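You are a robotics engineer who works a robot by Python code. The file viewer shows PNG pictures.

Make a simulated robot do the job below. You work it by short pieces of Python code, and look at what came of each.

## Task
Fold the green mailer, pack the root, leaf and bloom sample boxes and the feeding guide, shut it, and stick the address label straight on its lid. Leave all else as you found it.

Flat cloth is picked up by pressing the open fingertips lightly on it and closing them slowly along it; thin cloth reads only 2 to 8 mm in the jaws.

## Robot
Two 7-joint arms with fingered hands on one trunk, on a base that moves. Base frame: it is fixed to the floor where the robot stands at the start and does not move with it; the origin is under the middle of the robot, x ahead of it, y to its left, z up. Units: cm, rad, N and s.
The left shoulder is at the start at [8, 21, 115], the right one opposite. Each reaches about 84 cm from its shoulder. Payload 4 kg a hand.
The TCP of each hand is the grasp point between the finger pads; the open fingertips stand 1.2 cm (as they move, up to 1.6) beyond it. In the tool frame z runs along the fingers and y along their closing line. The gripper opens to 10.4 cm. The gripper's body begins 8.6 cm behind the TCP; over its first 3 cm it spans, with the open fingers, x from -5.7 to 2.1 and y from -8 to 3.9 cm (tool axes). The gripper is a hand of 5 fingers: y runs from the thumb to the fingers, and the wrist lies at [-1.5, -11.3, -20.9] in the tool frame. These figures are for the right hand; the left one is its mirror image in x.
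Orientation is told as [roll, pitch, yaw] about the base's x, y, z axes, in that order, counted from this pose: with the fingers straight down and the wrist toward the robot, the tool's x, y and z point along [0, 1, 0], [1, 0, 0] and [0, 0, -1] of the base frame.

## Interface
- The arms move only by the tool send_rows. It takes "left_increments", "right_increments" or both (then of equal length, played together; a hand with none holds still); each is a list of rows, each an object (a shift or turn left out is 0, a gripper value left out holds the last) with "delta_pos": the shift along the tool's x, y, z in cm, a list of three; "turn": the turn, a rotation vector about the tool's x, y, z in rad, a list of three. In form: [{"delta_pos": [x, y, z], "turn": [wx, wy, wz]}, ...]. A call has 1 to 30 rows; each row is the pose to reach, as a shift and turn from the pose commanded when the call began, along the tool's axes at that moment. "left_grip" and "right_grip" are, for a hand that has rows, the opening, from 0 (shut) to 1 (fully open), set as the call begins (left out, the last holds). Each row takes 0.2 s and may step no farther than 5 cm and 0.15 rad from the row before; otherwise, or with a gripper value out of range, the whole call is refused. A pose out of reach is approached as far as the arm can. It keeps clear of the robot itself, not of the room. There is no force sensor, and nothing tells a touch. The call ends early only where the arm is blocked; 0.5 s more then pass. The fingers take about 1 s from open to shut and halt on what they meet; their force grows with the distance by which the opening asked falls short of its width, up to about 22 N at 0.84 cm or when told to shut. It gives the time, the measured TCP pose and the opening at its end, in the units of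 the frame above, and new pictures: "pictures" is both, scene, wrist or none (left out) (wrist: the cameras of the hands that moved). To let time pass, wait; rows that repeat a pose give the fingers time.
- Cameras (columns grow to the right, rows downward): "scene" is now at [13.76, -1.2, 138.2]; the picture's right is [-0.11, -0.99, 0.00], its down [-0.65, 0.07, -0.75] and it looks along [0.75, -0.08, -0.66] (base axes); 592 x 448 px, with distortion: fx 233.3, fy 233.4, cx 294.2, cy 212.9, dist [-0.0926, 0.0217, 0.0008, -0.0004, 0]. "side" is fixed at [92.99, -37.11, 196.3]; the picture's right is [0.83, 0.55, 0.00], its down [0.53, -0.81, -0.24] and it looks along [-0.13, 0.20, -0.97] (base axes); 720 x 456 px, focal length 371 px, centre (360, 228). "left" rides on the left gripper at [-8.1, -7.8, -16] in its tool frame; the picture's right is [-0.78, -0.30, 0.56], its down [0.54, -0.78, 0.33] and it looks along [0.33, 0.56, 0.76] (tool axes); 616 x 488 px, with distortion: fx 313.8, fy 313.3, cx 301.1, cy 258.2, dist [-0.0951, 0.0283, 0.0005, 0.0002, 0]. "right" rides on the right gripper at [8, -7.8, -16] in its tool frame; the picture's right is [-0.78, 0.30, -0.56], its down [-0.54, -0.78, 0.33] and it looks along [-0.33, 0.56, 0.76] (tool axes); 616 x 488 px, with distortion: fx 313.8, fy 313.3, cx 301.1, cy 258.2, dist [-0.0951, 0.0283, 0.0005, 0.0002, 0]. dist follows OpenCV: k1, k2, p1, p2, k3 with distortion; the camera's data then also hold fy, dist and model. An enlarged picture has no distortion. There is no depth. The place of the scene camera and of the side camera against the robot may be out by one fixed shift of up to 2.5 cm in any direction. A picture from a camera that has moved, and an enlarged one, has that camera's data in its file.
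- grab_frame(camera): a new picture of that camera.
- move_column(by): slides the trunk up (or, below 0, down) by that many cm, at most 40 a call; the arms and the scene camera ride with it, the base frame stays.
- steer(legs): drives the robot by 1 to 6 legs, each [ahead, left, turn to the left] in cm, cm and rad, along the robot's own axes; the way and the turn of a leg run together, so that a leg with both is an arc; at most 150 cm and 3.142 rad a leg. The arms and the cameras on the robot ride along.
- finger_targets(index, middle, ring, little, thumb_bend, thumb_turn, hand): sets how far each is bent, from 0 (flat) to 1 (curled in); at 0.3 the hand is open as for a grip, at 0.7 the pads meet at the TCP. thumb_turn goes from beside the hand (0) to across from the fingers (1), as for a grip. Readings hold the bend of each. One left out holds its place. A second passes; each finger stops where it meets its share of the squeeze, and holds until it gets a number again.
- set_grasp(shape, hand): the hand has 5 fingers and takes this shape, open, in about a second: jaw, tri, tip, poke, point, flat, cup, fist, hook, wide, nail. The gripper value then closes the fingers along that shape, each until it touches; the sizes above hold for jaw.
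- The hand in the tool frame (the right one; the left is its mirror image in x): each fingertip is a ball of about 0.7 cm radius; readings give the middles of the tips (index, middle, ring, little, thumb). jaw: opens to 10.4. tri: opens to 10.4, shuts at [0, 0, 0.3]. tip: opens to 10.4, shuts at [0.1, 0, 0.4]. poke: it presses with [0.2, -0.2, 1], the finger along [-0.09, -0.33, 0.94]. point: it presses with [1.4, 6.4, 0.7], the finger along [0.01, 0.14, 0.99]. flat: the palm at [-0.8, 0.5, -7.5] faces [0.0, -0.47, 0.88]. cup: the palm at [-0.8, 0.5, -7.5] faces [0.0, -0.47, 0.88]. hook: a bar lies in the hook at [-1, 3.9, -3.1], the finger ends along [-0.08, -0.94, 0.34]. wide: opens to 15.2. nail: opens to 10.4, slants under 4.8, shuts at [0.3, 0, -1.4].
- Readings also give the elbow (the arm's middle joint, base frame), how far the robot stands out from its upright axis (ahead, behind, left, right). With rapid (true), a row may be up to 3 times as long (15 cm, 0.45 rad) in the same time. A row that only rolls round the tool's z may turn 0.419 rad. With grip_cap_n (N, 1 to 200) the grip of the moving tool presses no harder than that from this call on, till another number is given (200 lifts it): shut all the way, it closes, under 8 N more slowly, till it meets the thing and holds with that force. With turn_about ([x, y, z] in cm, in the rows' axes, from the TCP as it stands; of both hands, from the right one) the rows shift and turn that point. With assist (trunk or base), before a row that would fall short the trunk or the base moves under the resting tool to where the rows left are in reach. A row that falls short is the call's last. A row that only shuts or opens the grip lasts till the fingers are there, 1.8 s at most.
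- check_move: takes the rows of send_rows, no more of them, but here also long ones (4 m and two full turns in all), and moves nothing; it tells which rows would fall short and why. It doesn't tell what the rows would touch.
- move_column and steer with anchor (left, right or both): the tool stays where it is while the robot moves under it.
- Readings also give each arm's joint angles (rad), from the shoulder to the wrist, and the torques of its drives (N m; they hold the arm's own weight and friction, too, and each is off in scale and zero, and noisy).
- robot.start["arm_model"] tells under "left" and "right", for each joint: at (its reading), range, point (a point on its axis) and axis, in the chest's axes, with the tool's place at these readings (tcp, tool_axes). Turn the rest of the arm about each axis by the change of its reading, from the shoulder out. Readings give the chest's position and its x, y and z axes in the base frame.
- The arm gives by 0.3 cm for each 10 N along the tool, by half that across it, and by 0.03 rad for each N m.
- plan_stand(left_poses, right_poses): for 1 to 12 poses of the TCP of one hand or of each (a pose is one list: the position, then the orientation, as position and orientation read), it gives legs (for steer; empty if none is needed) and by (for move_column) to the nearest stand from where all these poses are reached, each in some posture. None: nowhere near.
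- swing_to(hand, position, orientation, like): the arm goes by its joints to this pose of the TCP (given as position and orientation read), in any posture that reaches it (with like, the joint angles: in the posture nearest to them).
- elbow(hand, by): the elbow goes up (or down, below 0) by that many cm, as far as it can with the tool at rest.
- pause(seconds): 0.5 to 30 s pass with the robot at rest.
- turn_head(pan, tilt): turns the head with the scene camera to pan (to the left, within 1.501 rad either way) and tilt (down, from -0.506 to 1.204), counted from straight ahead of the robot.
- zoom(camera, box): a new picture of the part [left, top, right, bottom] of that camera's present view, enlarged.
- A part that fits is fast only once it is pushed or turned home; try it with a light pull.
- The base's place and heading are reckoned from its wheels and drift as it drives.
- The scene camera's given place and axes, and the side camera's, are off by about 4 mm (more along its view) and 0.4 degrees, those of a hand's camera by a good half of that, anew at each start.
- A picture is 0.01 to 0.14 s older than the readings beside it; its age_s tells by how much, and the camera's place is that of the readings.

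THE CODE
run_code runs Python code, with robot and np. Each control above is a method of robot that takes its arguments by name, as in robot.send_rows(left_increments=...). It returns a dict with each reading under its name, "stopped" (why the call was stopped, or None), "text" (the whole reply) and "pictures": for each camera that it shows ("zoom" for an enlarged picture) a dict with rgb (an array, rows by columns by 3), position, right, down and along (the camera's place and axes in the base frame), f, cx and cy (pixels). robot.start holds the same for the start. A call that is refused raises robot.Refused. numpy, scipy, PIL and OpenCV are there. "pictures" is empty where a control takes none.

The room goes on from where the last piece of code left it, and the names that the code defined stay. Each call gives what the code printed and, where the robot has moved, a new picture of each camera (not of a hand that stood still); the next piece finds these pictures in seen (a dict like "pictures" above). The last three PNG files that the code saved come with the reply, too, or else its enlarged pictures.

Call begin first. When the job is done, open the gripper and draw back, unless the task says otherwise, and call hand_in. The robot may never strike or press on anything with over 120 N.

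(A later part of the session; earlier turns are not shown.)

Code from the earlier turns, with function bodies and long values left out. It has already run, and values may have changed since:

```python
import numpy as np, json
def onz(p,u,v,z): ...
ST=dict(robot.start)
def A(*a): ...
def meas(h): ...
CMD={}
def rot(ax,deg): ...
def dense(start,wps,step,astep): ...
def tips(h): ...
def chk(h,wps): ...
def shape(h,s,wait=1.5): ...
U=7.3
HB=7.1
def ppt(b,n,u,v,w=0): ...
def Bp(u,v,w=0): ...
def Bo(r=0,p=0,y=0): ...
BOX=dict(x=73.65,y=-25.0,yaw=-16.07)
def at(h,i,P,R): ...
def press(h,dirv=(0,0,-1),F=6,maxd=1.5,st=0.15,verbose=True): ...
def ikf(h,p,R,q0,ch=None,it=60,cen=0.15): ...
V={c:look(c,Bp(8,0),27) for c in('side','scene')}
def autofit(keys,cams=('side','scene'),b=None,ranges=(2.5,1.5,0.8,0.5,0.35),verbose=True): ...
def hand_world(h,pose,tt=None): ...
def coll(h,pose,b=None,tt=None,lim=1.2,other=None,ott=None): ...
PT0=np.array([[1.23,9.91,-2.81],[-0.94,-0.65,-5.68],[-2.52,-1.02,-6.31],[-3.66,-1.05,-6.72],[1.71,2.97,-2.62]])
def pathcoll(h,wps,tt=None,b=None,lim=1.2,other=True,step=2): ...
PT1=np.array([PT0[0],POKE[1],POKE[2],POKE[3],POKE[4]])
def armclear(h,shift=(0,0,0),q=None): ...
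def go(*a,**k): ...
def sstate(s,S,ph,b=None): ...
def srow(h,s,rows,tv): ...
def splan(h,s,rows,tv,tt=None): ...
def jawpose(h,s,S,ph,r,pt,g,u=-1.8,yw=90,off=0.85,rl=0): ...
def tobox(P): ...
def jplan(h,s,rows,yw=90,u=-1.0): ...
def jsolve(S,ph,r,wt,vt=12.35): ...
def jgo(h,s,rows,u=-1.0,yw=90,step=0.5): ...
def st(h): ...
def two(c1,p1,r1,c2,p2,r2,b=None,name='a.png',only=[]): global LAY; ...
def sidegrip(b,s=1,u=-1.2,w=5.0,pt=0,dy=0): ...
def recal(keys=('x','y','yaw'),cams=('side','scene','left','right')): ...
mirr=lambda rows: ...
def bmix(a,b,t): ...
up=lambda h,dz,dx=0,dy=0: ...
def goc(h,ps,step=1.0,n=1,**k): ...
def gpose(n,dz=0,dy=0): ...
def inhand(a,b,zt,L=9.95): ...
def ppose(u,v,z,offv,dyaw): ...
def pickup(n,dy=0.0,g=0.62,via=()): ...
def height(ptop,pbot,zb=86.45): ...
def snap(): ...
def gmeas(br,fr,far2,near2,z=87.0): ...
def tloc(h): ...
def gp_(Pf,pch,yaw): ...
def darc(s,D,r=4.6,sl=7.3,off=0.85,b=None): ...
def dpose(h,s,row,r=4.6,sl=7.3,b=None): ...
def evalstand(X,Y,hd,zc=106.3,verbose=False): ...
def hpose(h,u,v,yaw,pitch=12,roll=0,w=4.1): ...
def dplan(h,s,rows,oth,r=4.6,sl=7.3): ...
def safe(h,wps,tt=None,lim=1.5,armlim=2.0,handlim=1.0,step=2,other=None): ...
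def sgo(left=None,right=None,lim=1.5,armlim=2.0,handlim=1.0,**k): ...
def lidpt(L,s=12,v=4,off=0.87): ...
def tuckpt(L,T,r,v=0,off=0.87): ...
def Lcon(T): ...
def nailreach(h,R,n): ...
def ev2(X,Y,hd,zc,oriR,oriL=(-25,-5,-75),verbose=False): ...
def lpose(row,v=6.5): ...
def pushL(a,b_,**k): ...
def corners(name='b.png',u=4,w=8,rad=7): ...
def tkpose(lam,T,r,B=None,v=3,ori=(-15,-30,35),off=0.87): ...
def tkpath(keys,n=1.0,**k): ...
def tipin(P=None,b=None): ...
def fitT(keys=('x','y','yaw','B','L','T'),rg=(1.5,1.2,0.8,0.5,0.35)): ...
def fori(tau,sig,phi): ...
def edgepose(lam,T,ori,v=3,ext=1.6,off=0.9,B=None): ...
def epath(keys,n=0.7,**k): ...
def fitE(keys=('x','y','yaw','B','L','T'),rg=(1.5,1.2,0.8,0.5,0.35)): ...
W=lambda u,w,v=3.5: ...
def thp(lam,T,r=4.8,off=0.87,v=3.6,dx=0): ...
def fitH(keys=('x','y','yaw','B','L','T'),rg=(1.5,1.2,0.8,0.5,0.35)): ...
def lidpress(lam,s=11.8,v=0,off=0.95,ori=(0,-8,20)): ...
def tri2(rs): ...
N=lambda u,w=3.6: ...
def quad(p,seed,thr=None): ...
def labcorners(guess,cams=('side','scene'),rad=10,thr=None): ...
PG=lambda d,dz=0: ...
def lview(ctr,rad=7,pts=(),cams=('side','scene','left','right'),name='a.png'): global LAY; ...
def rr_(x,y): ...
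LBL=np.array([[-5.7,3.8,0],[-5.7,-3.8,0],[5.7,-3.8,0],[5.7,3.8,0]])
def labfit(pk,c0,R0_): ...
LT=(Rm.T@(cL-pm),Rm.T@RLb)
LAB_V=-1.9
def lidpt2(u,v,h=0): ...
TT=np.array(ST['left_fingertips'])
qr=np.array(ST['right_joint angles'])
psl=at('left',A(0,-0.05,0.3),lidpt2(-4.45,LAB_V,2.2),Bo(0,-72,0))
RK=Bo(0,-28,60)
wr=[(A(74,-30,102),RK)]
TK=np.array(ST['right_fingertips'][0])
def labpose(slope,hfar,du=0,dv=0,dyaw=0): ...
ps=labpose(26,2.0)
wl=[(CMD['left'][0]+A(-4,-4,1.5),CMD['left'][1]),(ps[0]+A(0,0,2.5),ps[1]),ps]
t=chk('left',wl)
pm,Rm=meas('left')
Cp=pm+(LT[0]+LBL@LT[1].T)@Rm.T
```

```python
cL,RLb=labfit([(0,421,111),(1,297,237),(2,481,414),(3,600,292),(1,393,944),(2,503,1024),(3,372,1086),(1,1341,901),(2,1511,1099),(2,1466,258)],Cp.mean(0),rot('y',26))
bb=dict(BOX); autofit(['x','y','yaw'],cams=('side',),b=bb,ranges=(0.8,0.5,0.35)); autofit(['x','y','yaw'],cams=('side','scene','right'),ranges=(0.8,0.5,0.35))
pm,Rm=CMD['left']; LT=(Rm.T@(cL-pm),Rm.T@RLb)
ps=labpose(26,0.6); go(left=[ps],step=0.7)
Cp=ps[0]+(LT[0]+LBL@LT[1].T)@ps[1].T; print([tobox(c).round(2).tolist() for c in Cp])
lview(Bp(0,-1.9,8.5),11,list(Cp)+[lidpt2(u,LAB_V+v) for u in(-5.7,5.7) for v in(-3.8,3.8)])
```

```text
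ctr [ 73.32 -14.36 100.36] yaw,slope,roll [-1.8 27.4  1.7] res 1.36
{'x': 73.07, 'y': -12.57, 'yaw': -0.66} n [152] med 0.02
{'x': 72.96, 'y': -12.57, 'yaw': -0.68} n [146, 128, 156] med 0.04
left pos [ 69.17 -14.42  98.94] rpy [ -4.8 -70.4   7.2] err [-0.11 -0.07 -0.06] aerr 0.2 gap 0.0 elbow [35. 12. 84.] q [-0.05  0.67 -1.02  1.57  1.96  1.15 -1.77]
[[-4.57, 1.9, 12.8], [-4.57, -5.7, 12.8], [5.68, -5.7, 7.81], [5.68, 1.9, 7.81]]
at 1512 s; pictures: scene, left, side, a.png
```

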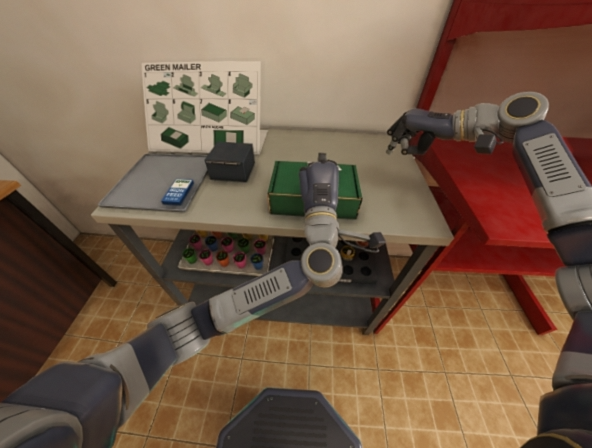

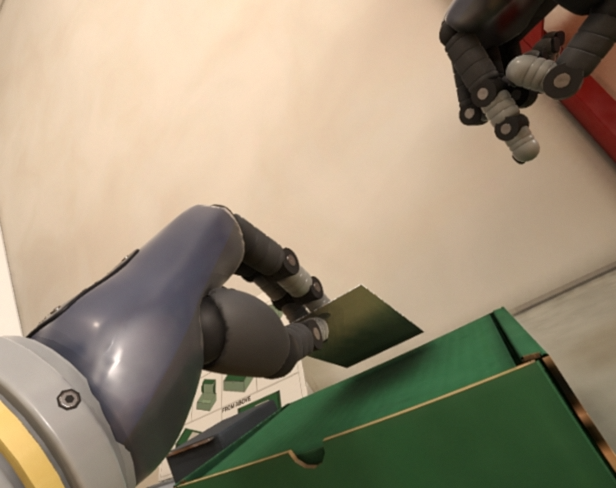

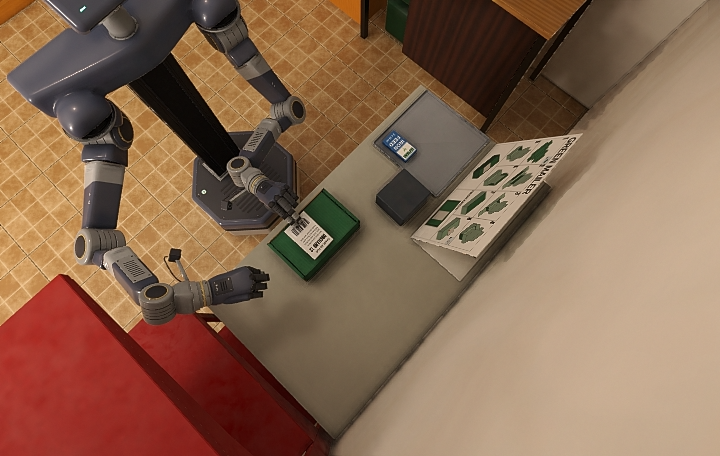

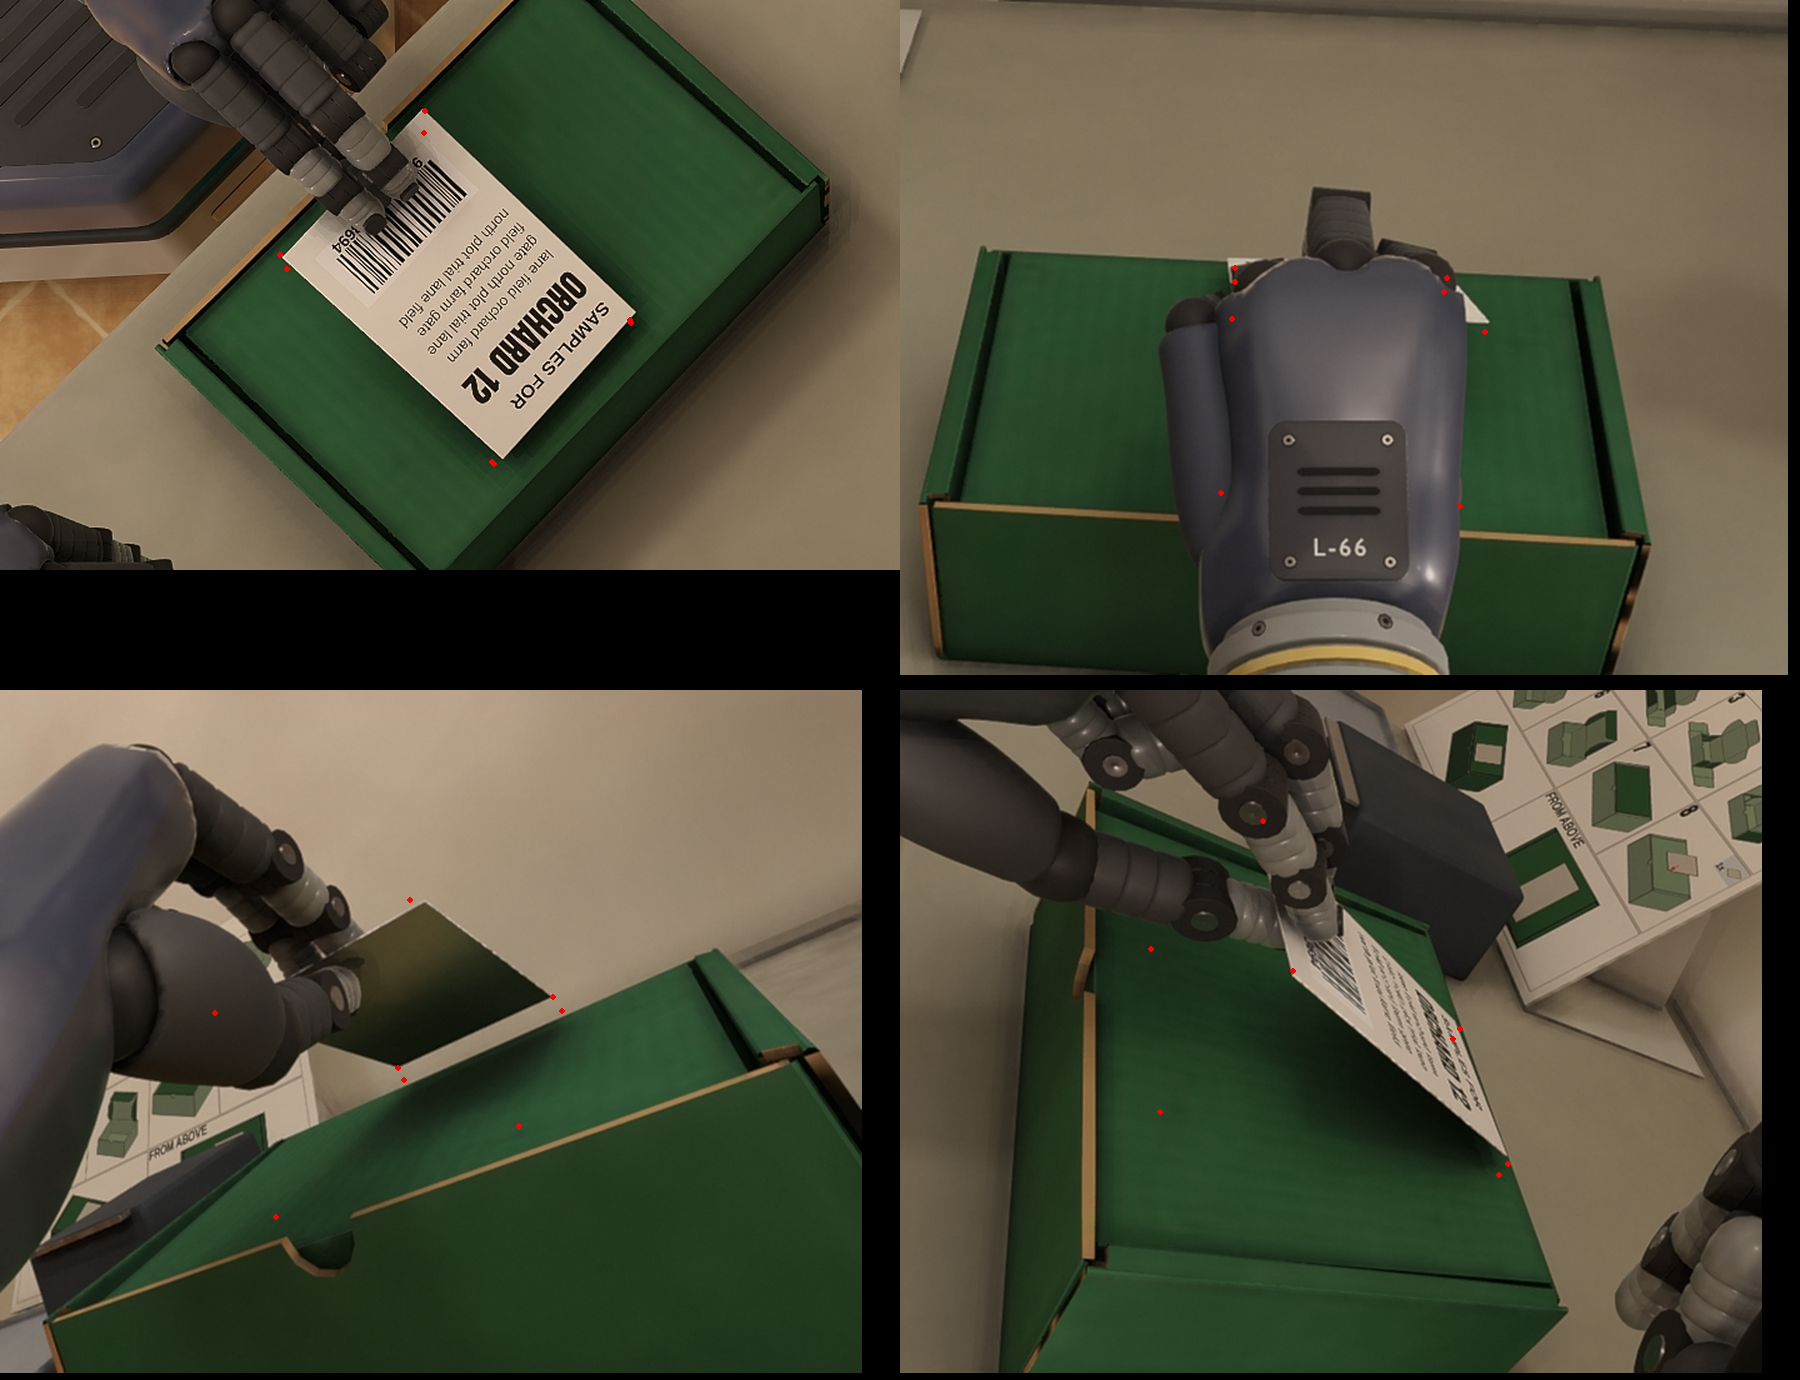

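```python
pk=[(0,422,112),(1,283,254),(2,503,459),(3,636,314),(3,1228,258),(1,1489,322),(1,425,902),(2,551,997),(3,396,1067),(1,1294,975),(2,1506,1156)]
cL,RLb=labfit(pk,Cp.mean(0),rot('y',26))
bb=dict(BOX); autofit(['x','y','yaw'],cams=('side',),b=bb,ranges=(0.8,0.5,0.35))
pm,Rm=CMD['left']; LT=(Rm.T@(cL-pm),Rm.T@RLb); print([tobox(c).round(2).tolist() for c in cL+LBL@RLb.T])
ps=labpose(26,0.5); go(left=[ps],step=0.7)
Cp=ps[0]+(LT[0]+LBL@LT[1].T)@ps[1].T
lview(Bp(0,-1.9,8.5),11,list(Cp))
q=quad(V['side'],Cp.mean(0)+A(2,0,-1)); print(((q+.5)*1.25-.5).round(1).tolist())
```

```text
ctr [ 73.6  -14.39  96.68] yaw,slope,roll [ 1.1 25.7  1.8] res 0.27
{'x': 73.09, 'y': -12.58, 'yaw': -0.56} n [133] med 0.02
[[-4.54, 1.82, 12.96], [-4.41, -5.77, 12.75], [5.86, -5.45, 7.8], [5.72, 2.14, 8.01]]
left pos [ 69.05 -14.16  98.67] rpy [ -9.7 -69.7  10.8] err [-0.14  0.13 -0.16] aerr 0.1 gap 0.0 elbow [35. 13. 84.] q [-0.04  0.65 -1.02  1.58  1.97  1.14 -1.74]
[[630.0, 316.6000061035156], [495.0, 458.70001220703125], [282.20001220703125, 253.10000610351562], [425.3999938964844, 109.9000015258789]]
at 1513 s; pictures: scene, left, side, a.png
```

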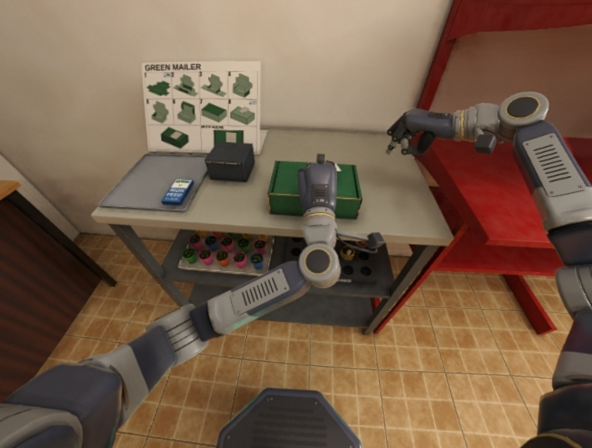

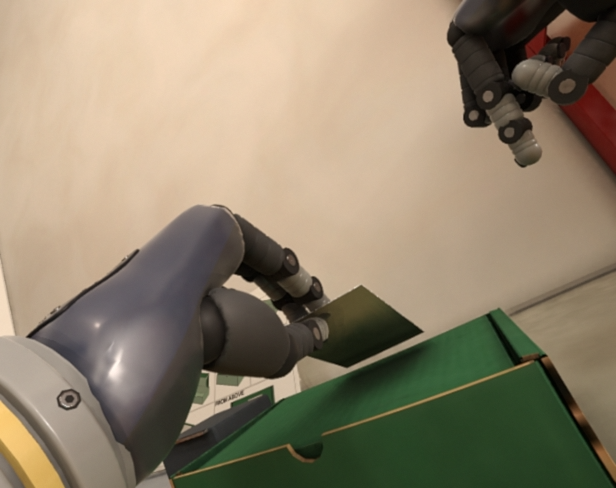

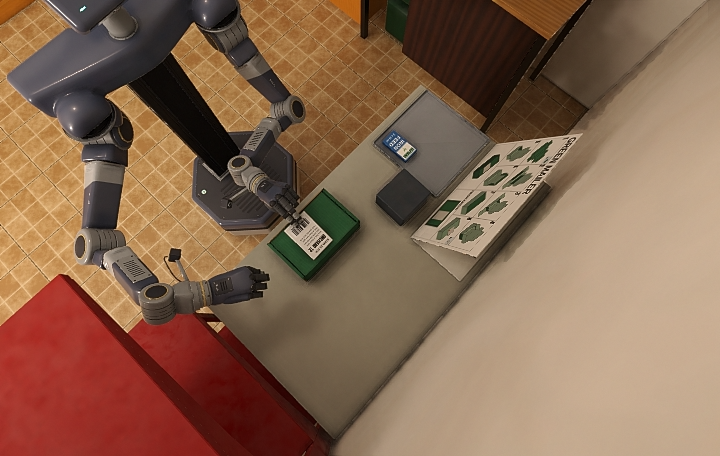

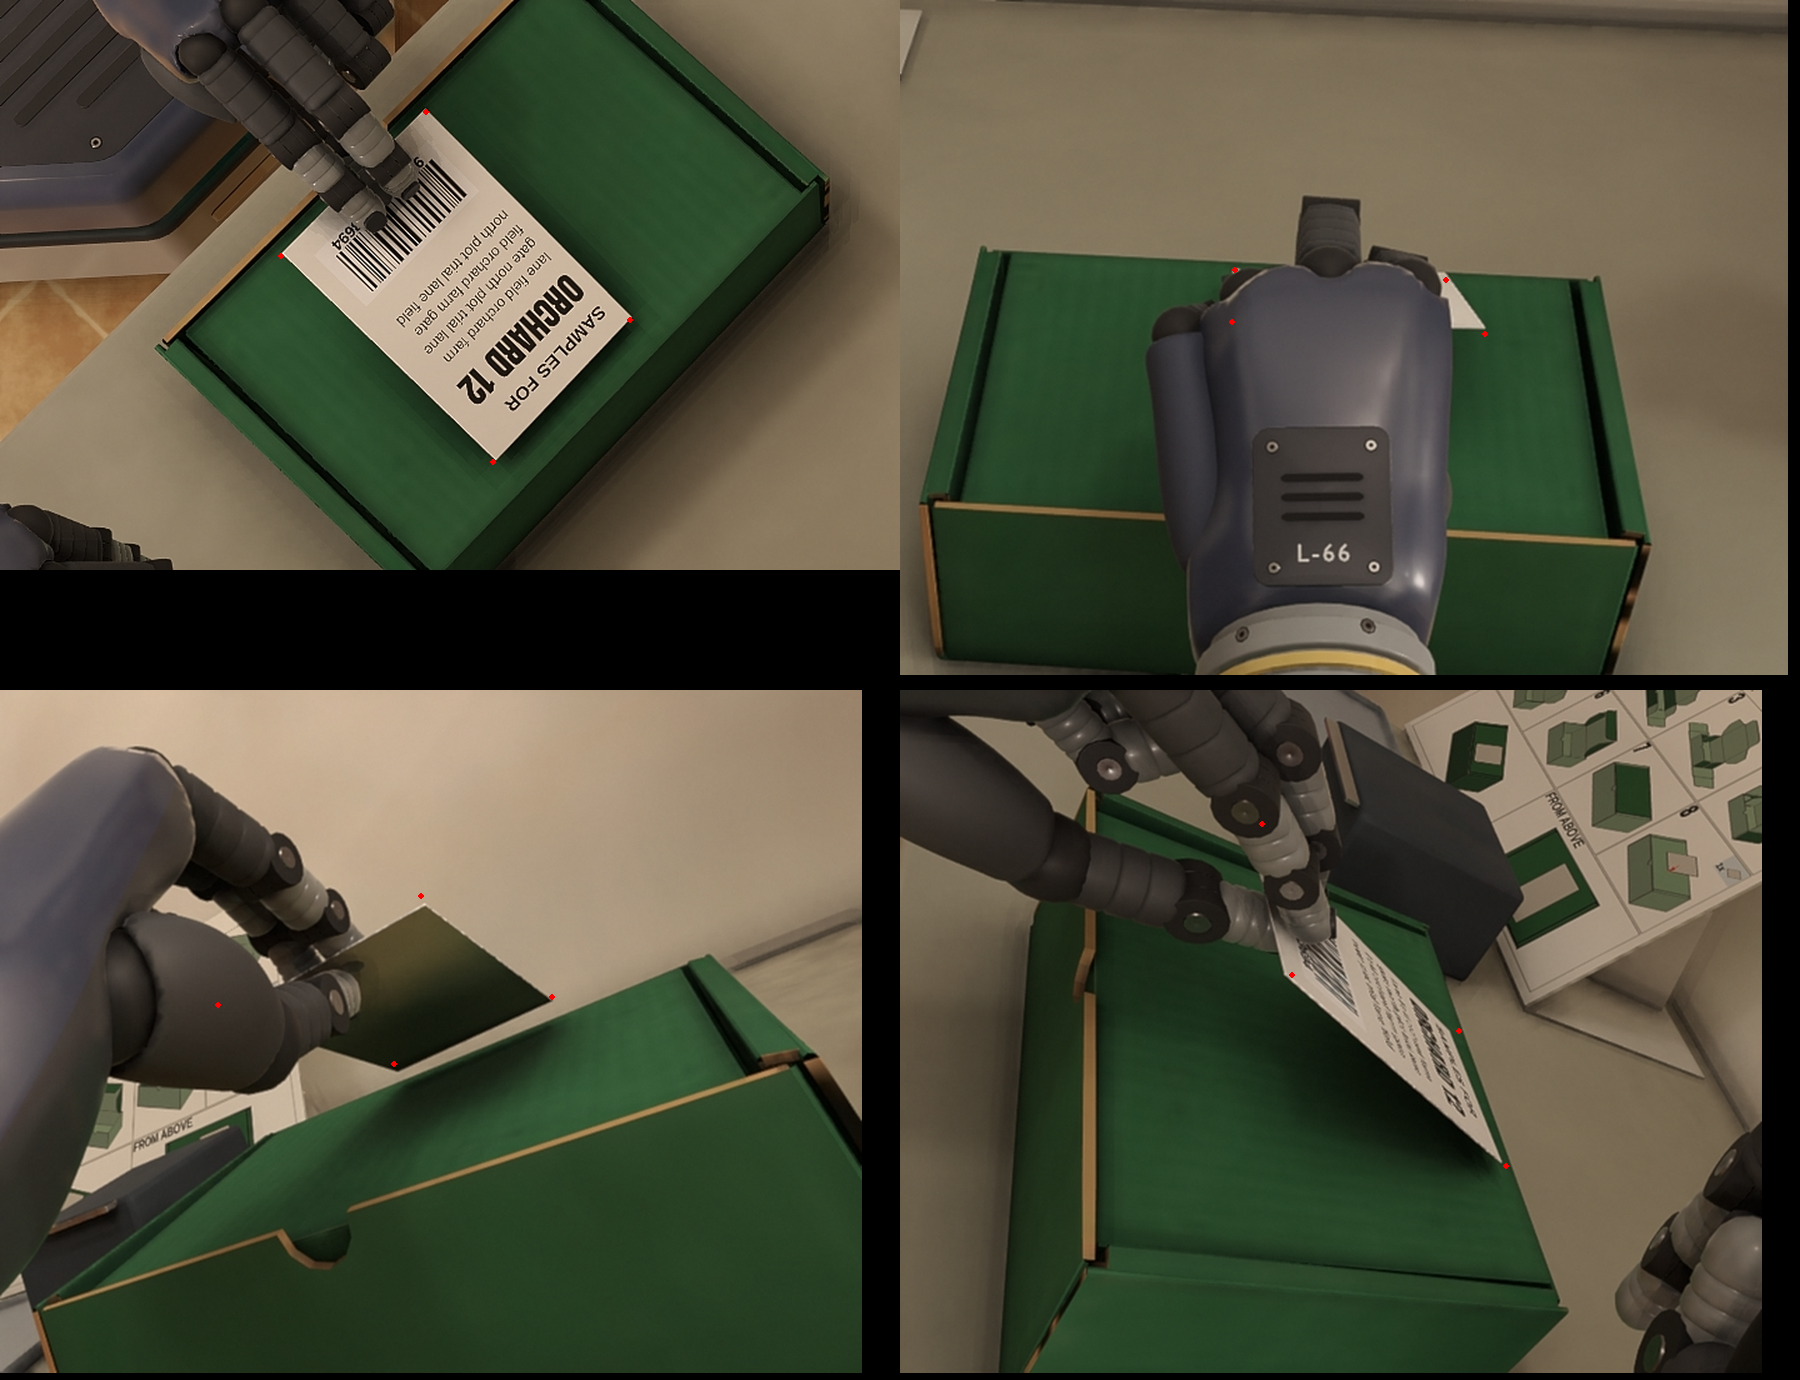

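```python
X_,e_=tri2([rr_(690,962),rr_(1552,1285),rr_(1568,283)]); print(tobox(X_),e_)
KP=lambda u,v,z: at('right',TK,Bp(u,v,0)*A(1,1,0)+A(0,0,z),RK)
wr=[KP(4.5,-8.3,98),KP(4.5,-8.3,94.6)]
pathcoll('right',wr,lim=0.8); sgo(right=wr)
log=press('right',(0,0,-1),F=6,maxd=1.6,st=0.15)
print(tips('right')[0],CMD['right'][0]+CMD['right'][1]@TK)
lview(Bp(3,-5,7.5),8,[])
```

```text
[  6.82 -10.45   6.9 ] [0.27, 0.14, 0.24]
  7 [ 77.36 -21.17  94.77] L-indexT 0.5
right pos [ 77.36 -21.29  94.63] rpy [ -0.3 -27.6  59.5] err [-0.01 -0.11 -0.14] aerr 0.5 gap 0.0 elbow [ 41. -48. 100.] q [ 0.61  1.31 -1.08  0.99  1.91 -1.01 -0.93]
right press [(0.15, -0.5), (0.3, -1.1), (0.45, 0.5), (0.6, 1.8), (0.75, 3.7), (0.9, 4.4), (1.05, 6.6)] tips z [93.92 98.03 98.69 99.19 97.51]
[ 77.33 -21.01  93.92] [ 77.36 -20.92  93.55]
at 1519 s; pictures: scene, right, side, a.png
```

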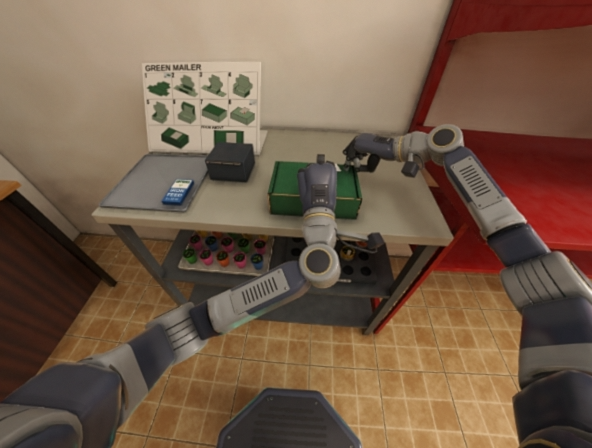

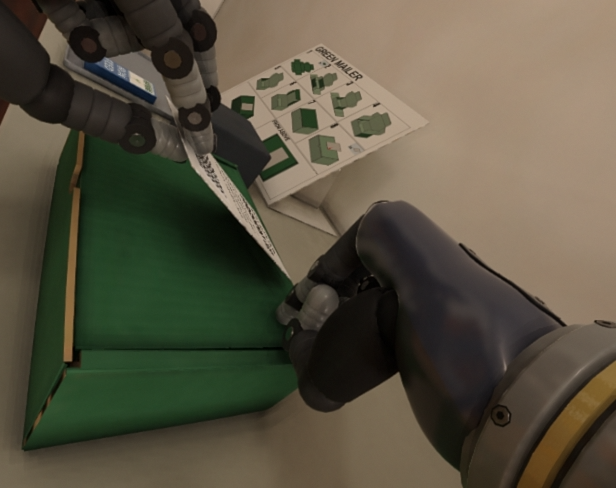

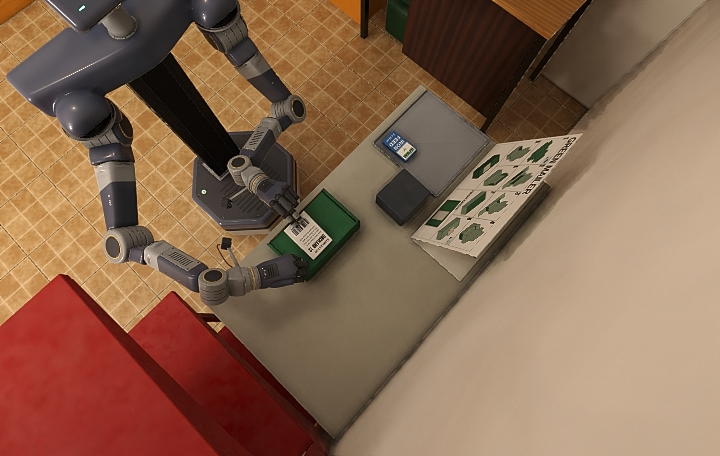

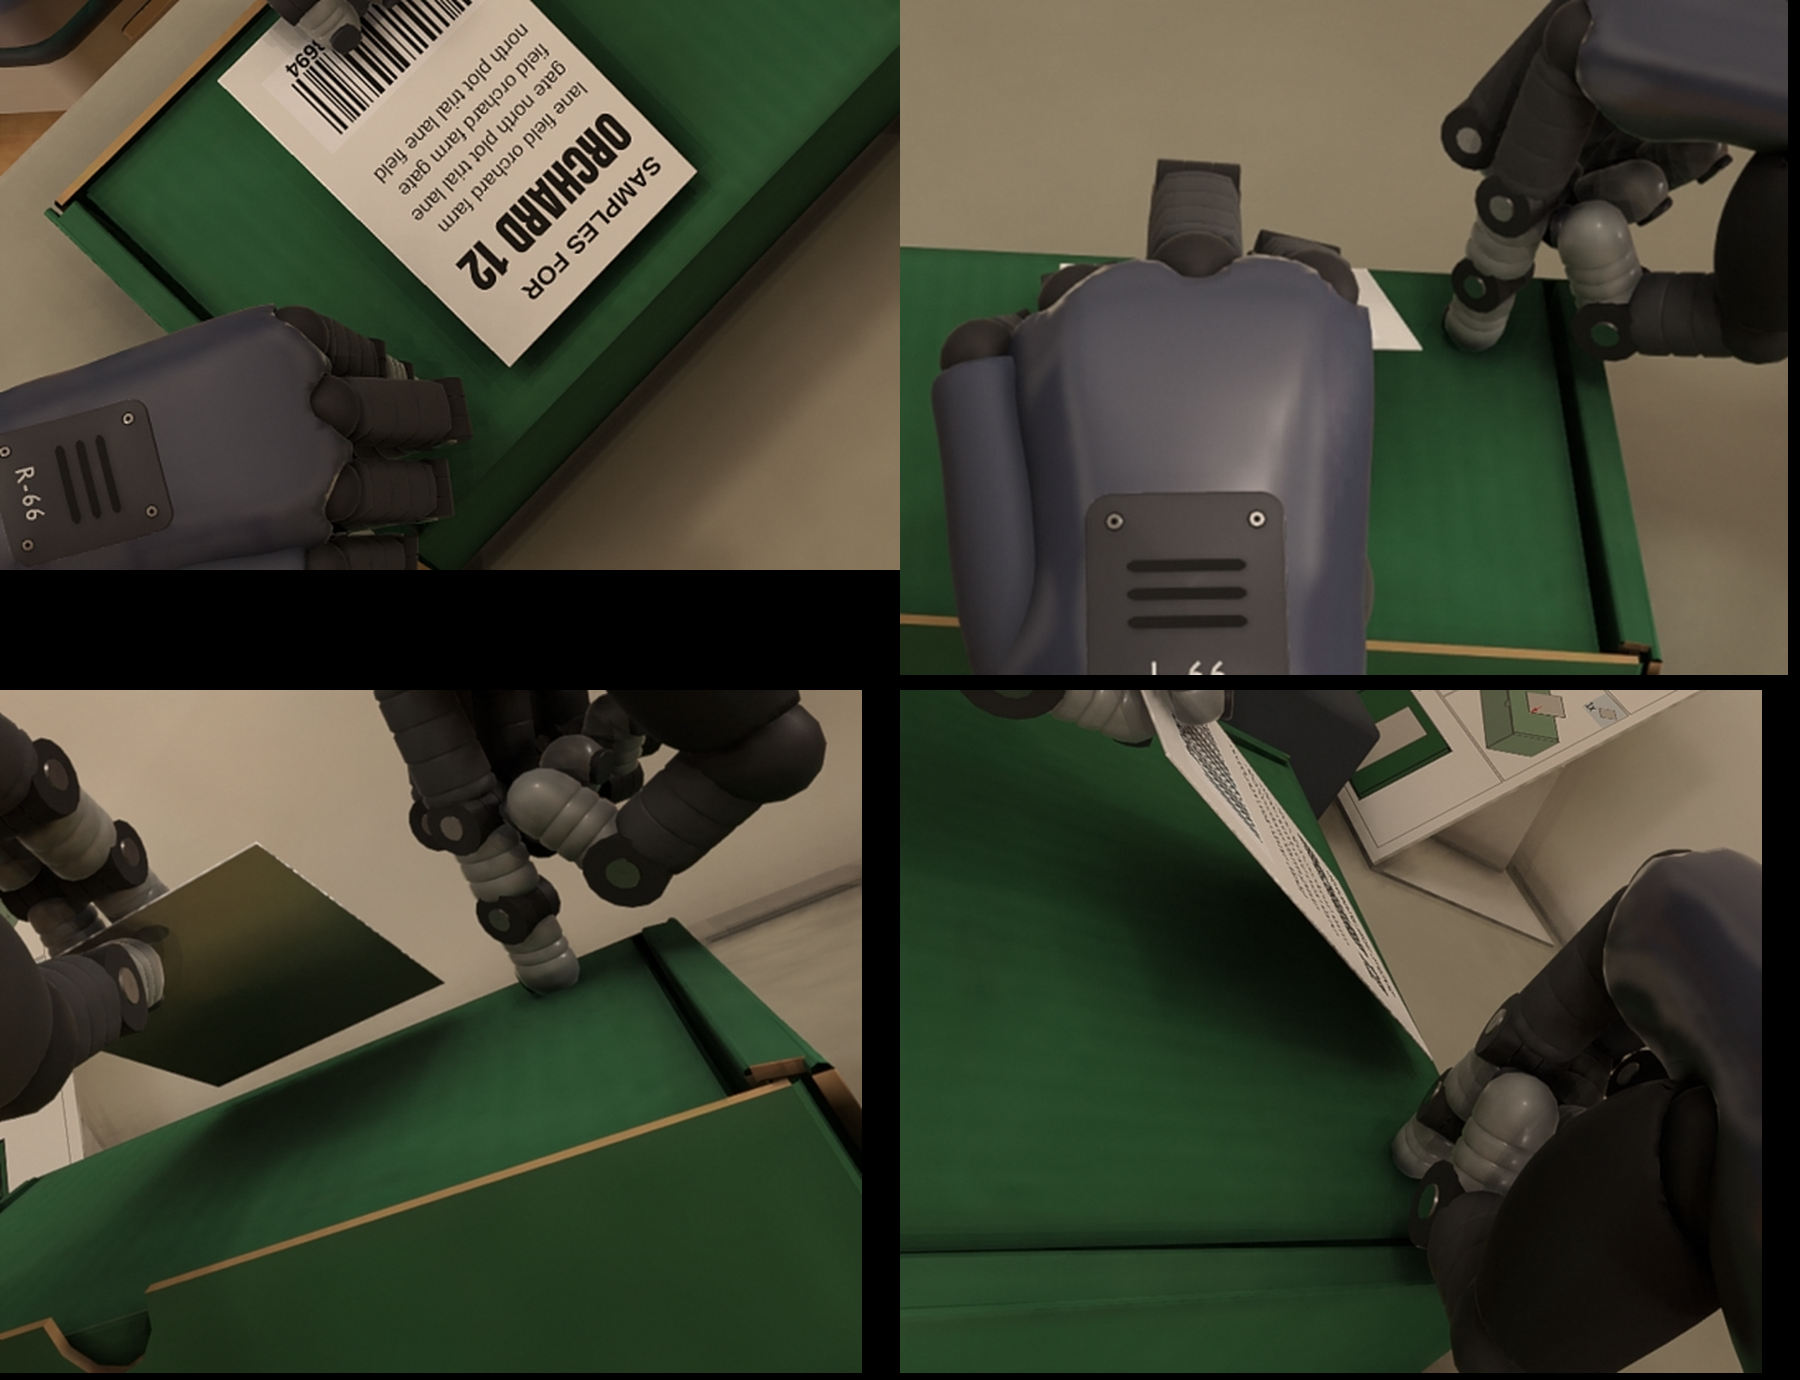

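```python
go(right=[KP(4.5,-8.6,96.3)],step=0.7)
p0,R0l=CMD['left']; ub=rot('z',BOX['yaw'])@A(1,0,0)
pA=p0-ub*0.1+A(0,0,-0.8)
go(left=[(pA,R0l)],step=0.3)
lview(Bp(1,-1.9,8),10,[lidpt2(u,LAB_V+v,-0.3) for u in(-5.8,5.6) for v in(-3.8,3.8)])
print(((quad(V['side'],Bp(2,-1.9,8.5))+.5)*1.25-.5).round(1).tolist(), tips('left')[[0,1,4]].round(2).tolist())
```

```text
right pos [ 77.22 -21.54  96.54] rpy [ -0.1 -27.8  59.5] err [-0.14 -0.07  0.07] aerr 0.2 gap 0.0 elbow [ 41. -48. 101.] q [ 0.61  1.35 -1.08  0.99  1.92 -1.03 -0.9 ]
left pos [ 69.06 -14.13  98.02] rpy [ -9.7 -69.7  10.9] err [-0.04  0.16 -0.01] aerr 0.1 gap 0.0 elbow [35. 13. 84.] q [-0.03  0.64 -1.04  1.57  1.95  1.15 -1.72]
[[407.8999938964844, 81.4000015258789], [622.2999877929688, 308.3999938964844], [469.70001220703125, 459.1000061035156], [242.89999389648438, 228.3000030517578]] [[69.57, -14.97, 98.35], [69.64, -13.2, 98.47], [69.14, -14.2, 97.34]]
at 1521 s; pictures: scene, right, left, side, a.png
```

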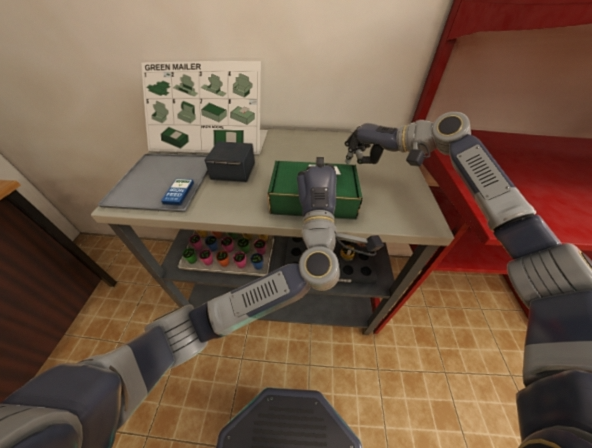

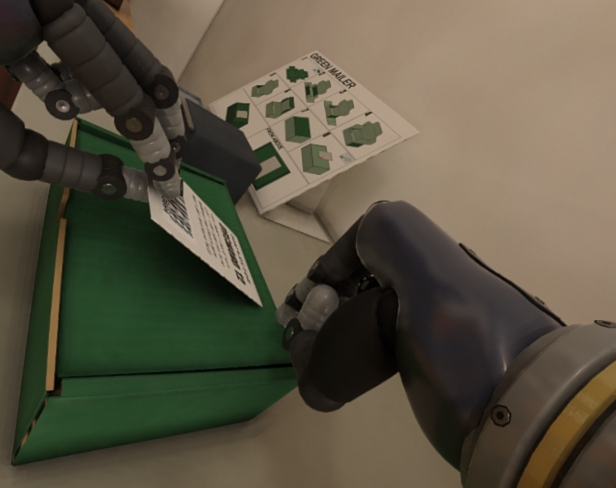

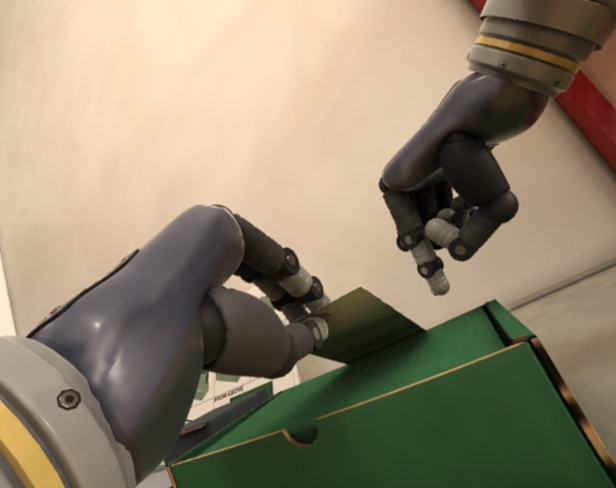

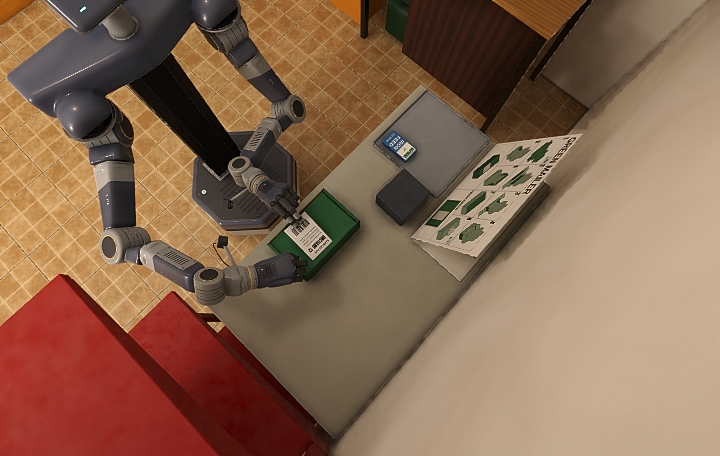

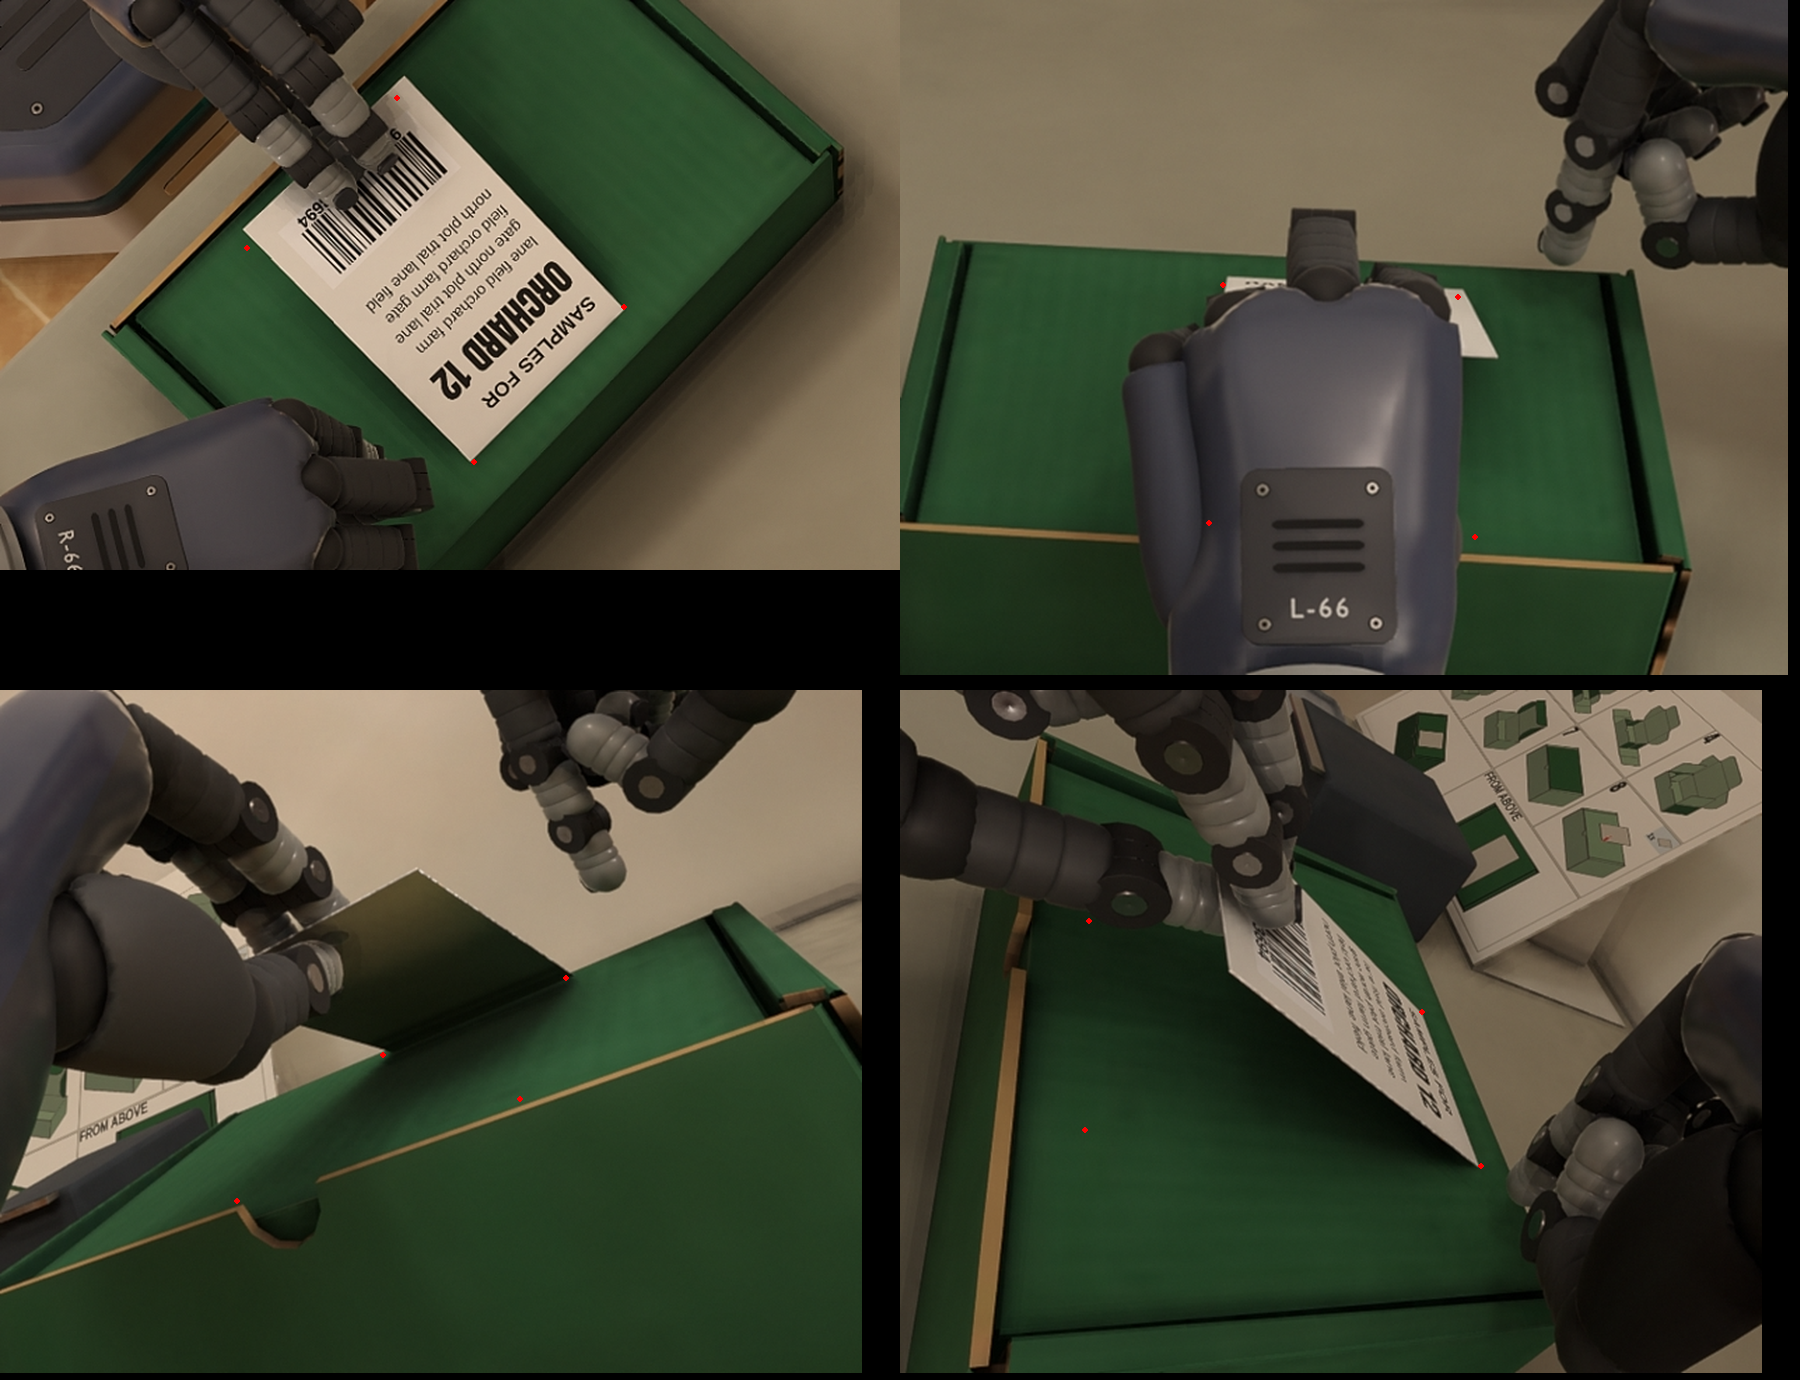

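```python
def arcL(sl):
    return (pA+ub*(-10.3*(np.cos(np.radians(sl))-np.cos(np.radians(26.3))))+A(0,0,10.3*(np.sin(np.radians(sl))-np.sin(np.radians(26.3)))),R0l)
go(left=[arcL(s) for s in (23,19.5,15.5)],step=0.4)
lview(Bp(-1,-1.9,8),10,[lidpt2(u,LAB_V+v,-0.3) for u in(-5.8,5.6) for v in(-3.8,3.8)])
q=quad(V['side'],Bp(2,-1.9,8)); print(((q+.5)*1.25-.5).round(1).tolist(), tips('left')[[0,1,4]].round(2).tolist())
print([tobox(onz(V['side'],*x,z)).round(2).tolist() for x in q for z in ([93.2] if tobox(onz(V['side'],*x,94))[0]>0 else [96.3])])
```

```text
left pos [ 68.45 -14.06  96.26] rpy [ -9.7 -69.7  10.9] err [0.05 0.23 0.04] aerr 0.1 gap 0.0 elbow [34. 13. 83.] q [-0.02  0.6  -1.06  1.56  1.9   1.14 -1.68]
[[455.29998779296875, 131.0], [664.7999877929688, 346.8999938964844], [510.20001220703125, 497.1000061035156], [278.0, 261.8999938964844]] [[68.96, -14.89, 96.59], [69.04, -13.12, 96.71], [68.54, -14.12, 95.58]]
[[-4.39, 2.02, 10.0], [5.71, 1.79, 6.9], [5.47, -5.75, 6.9], [-5.55, -5.47, 10.0]]
at 1522 s; pictures: scene, left, side, a.png
```

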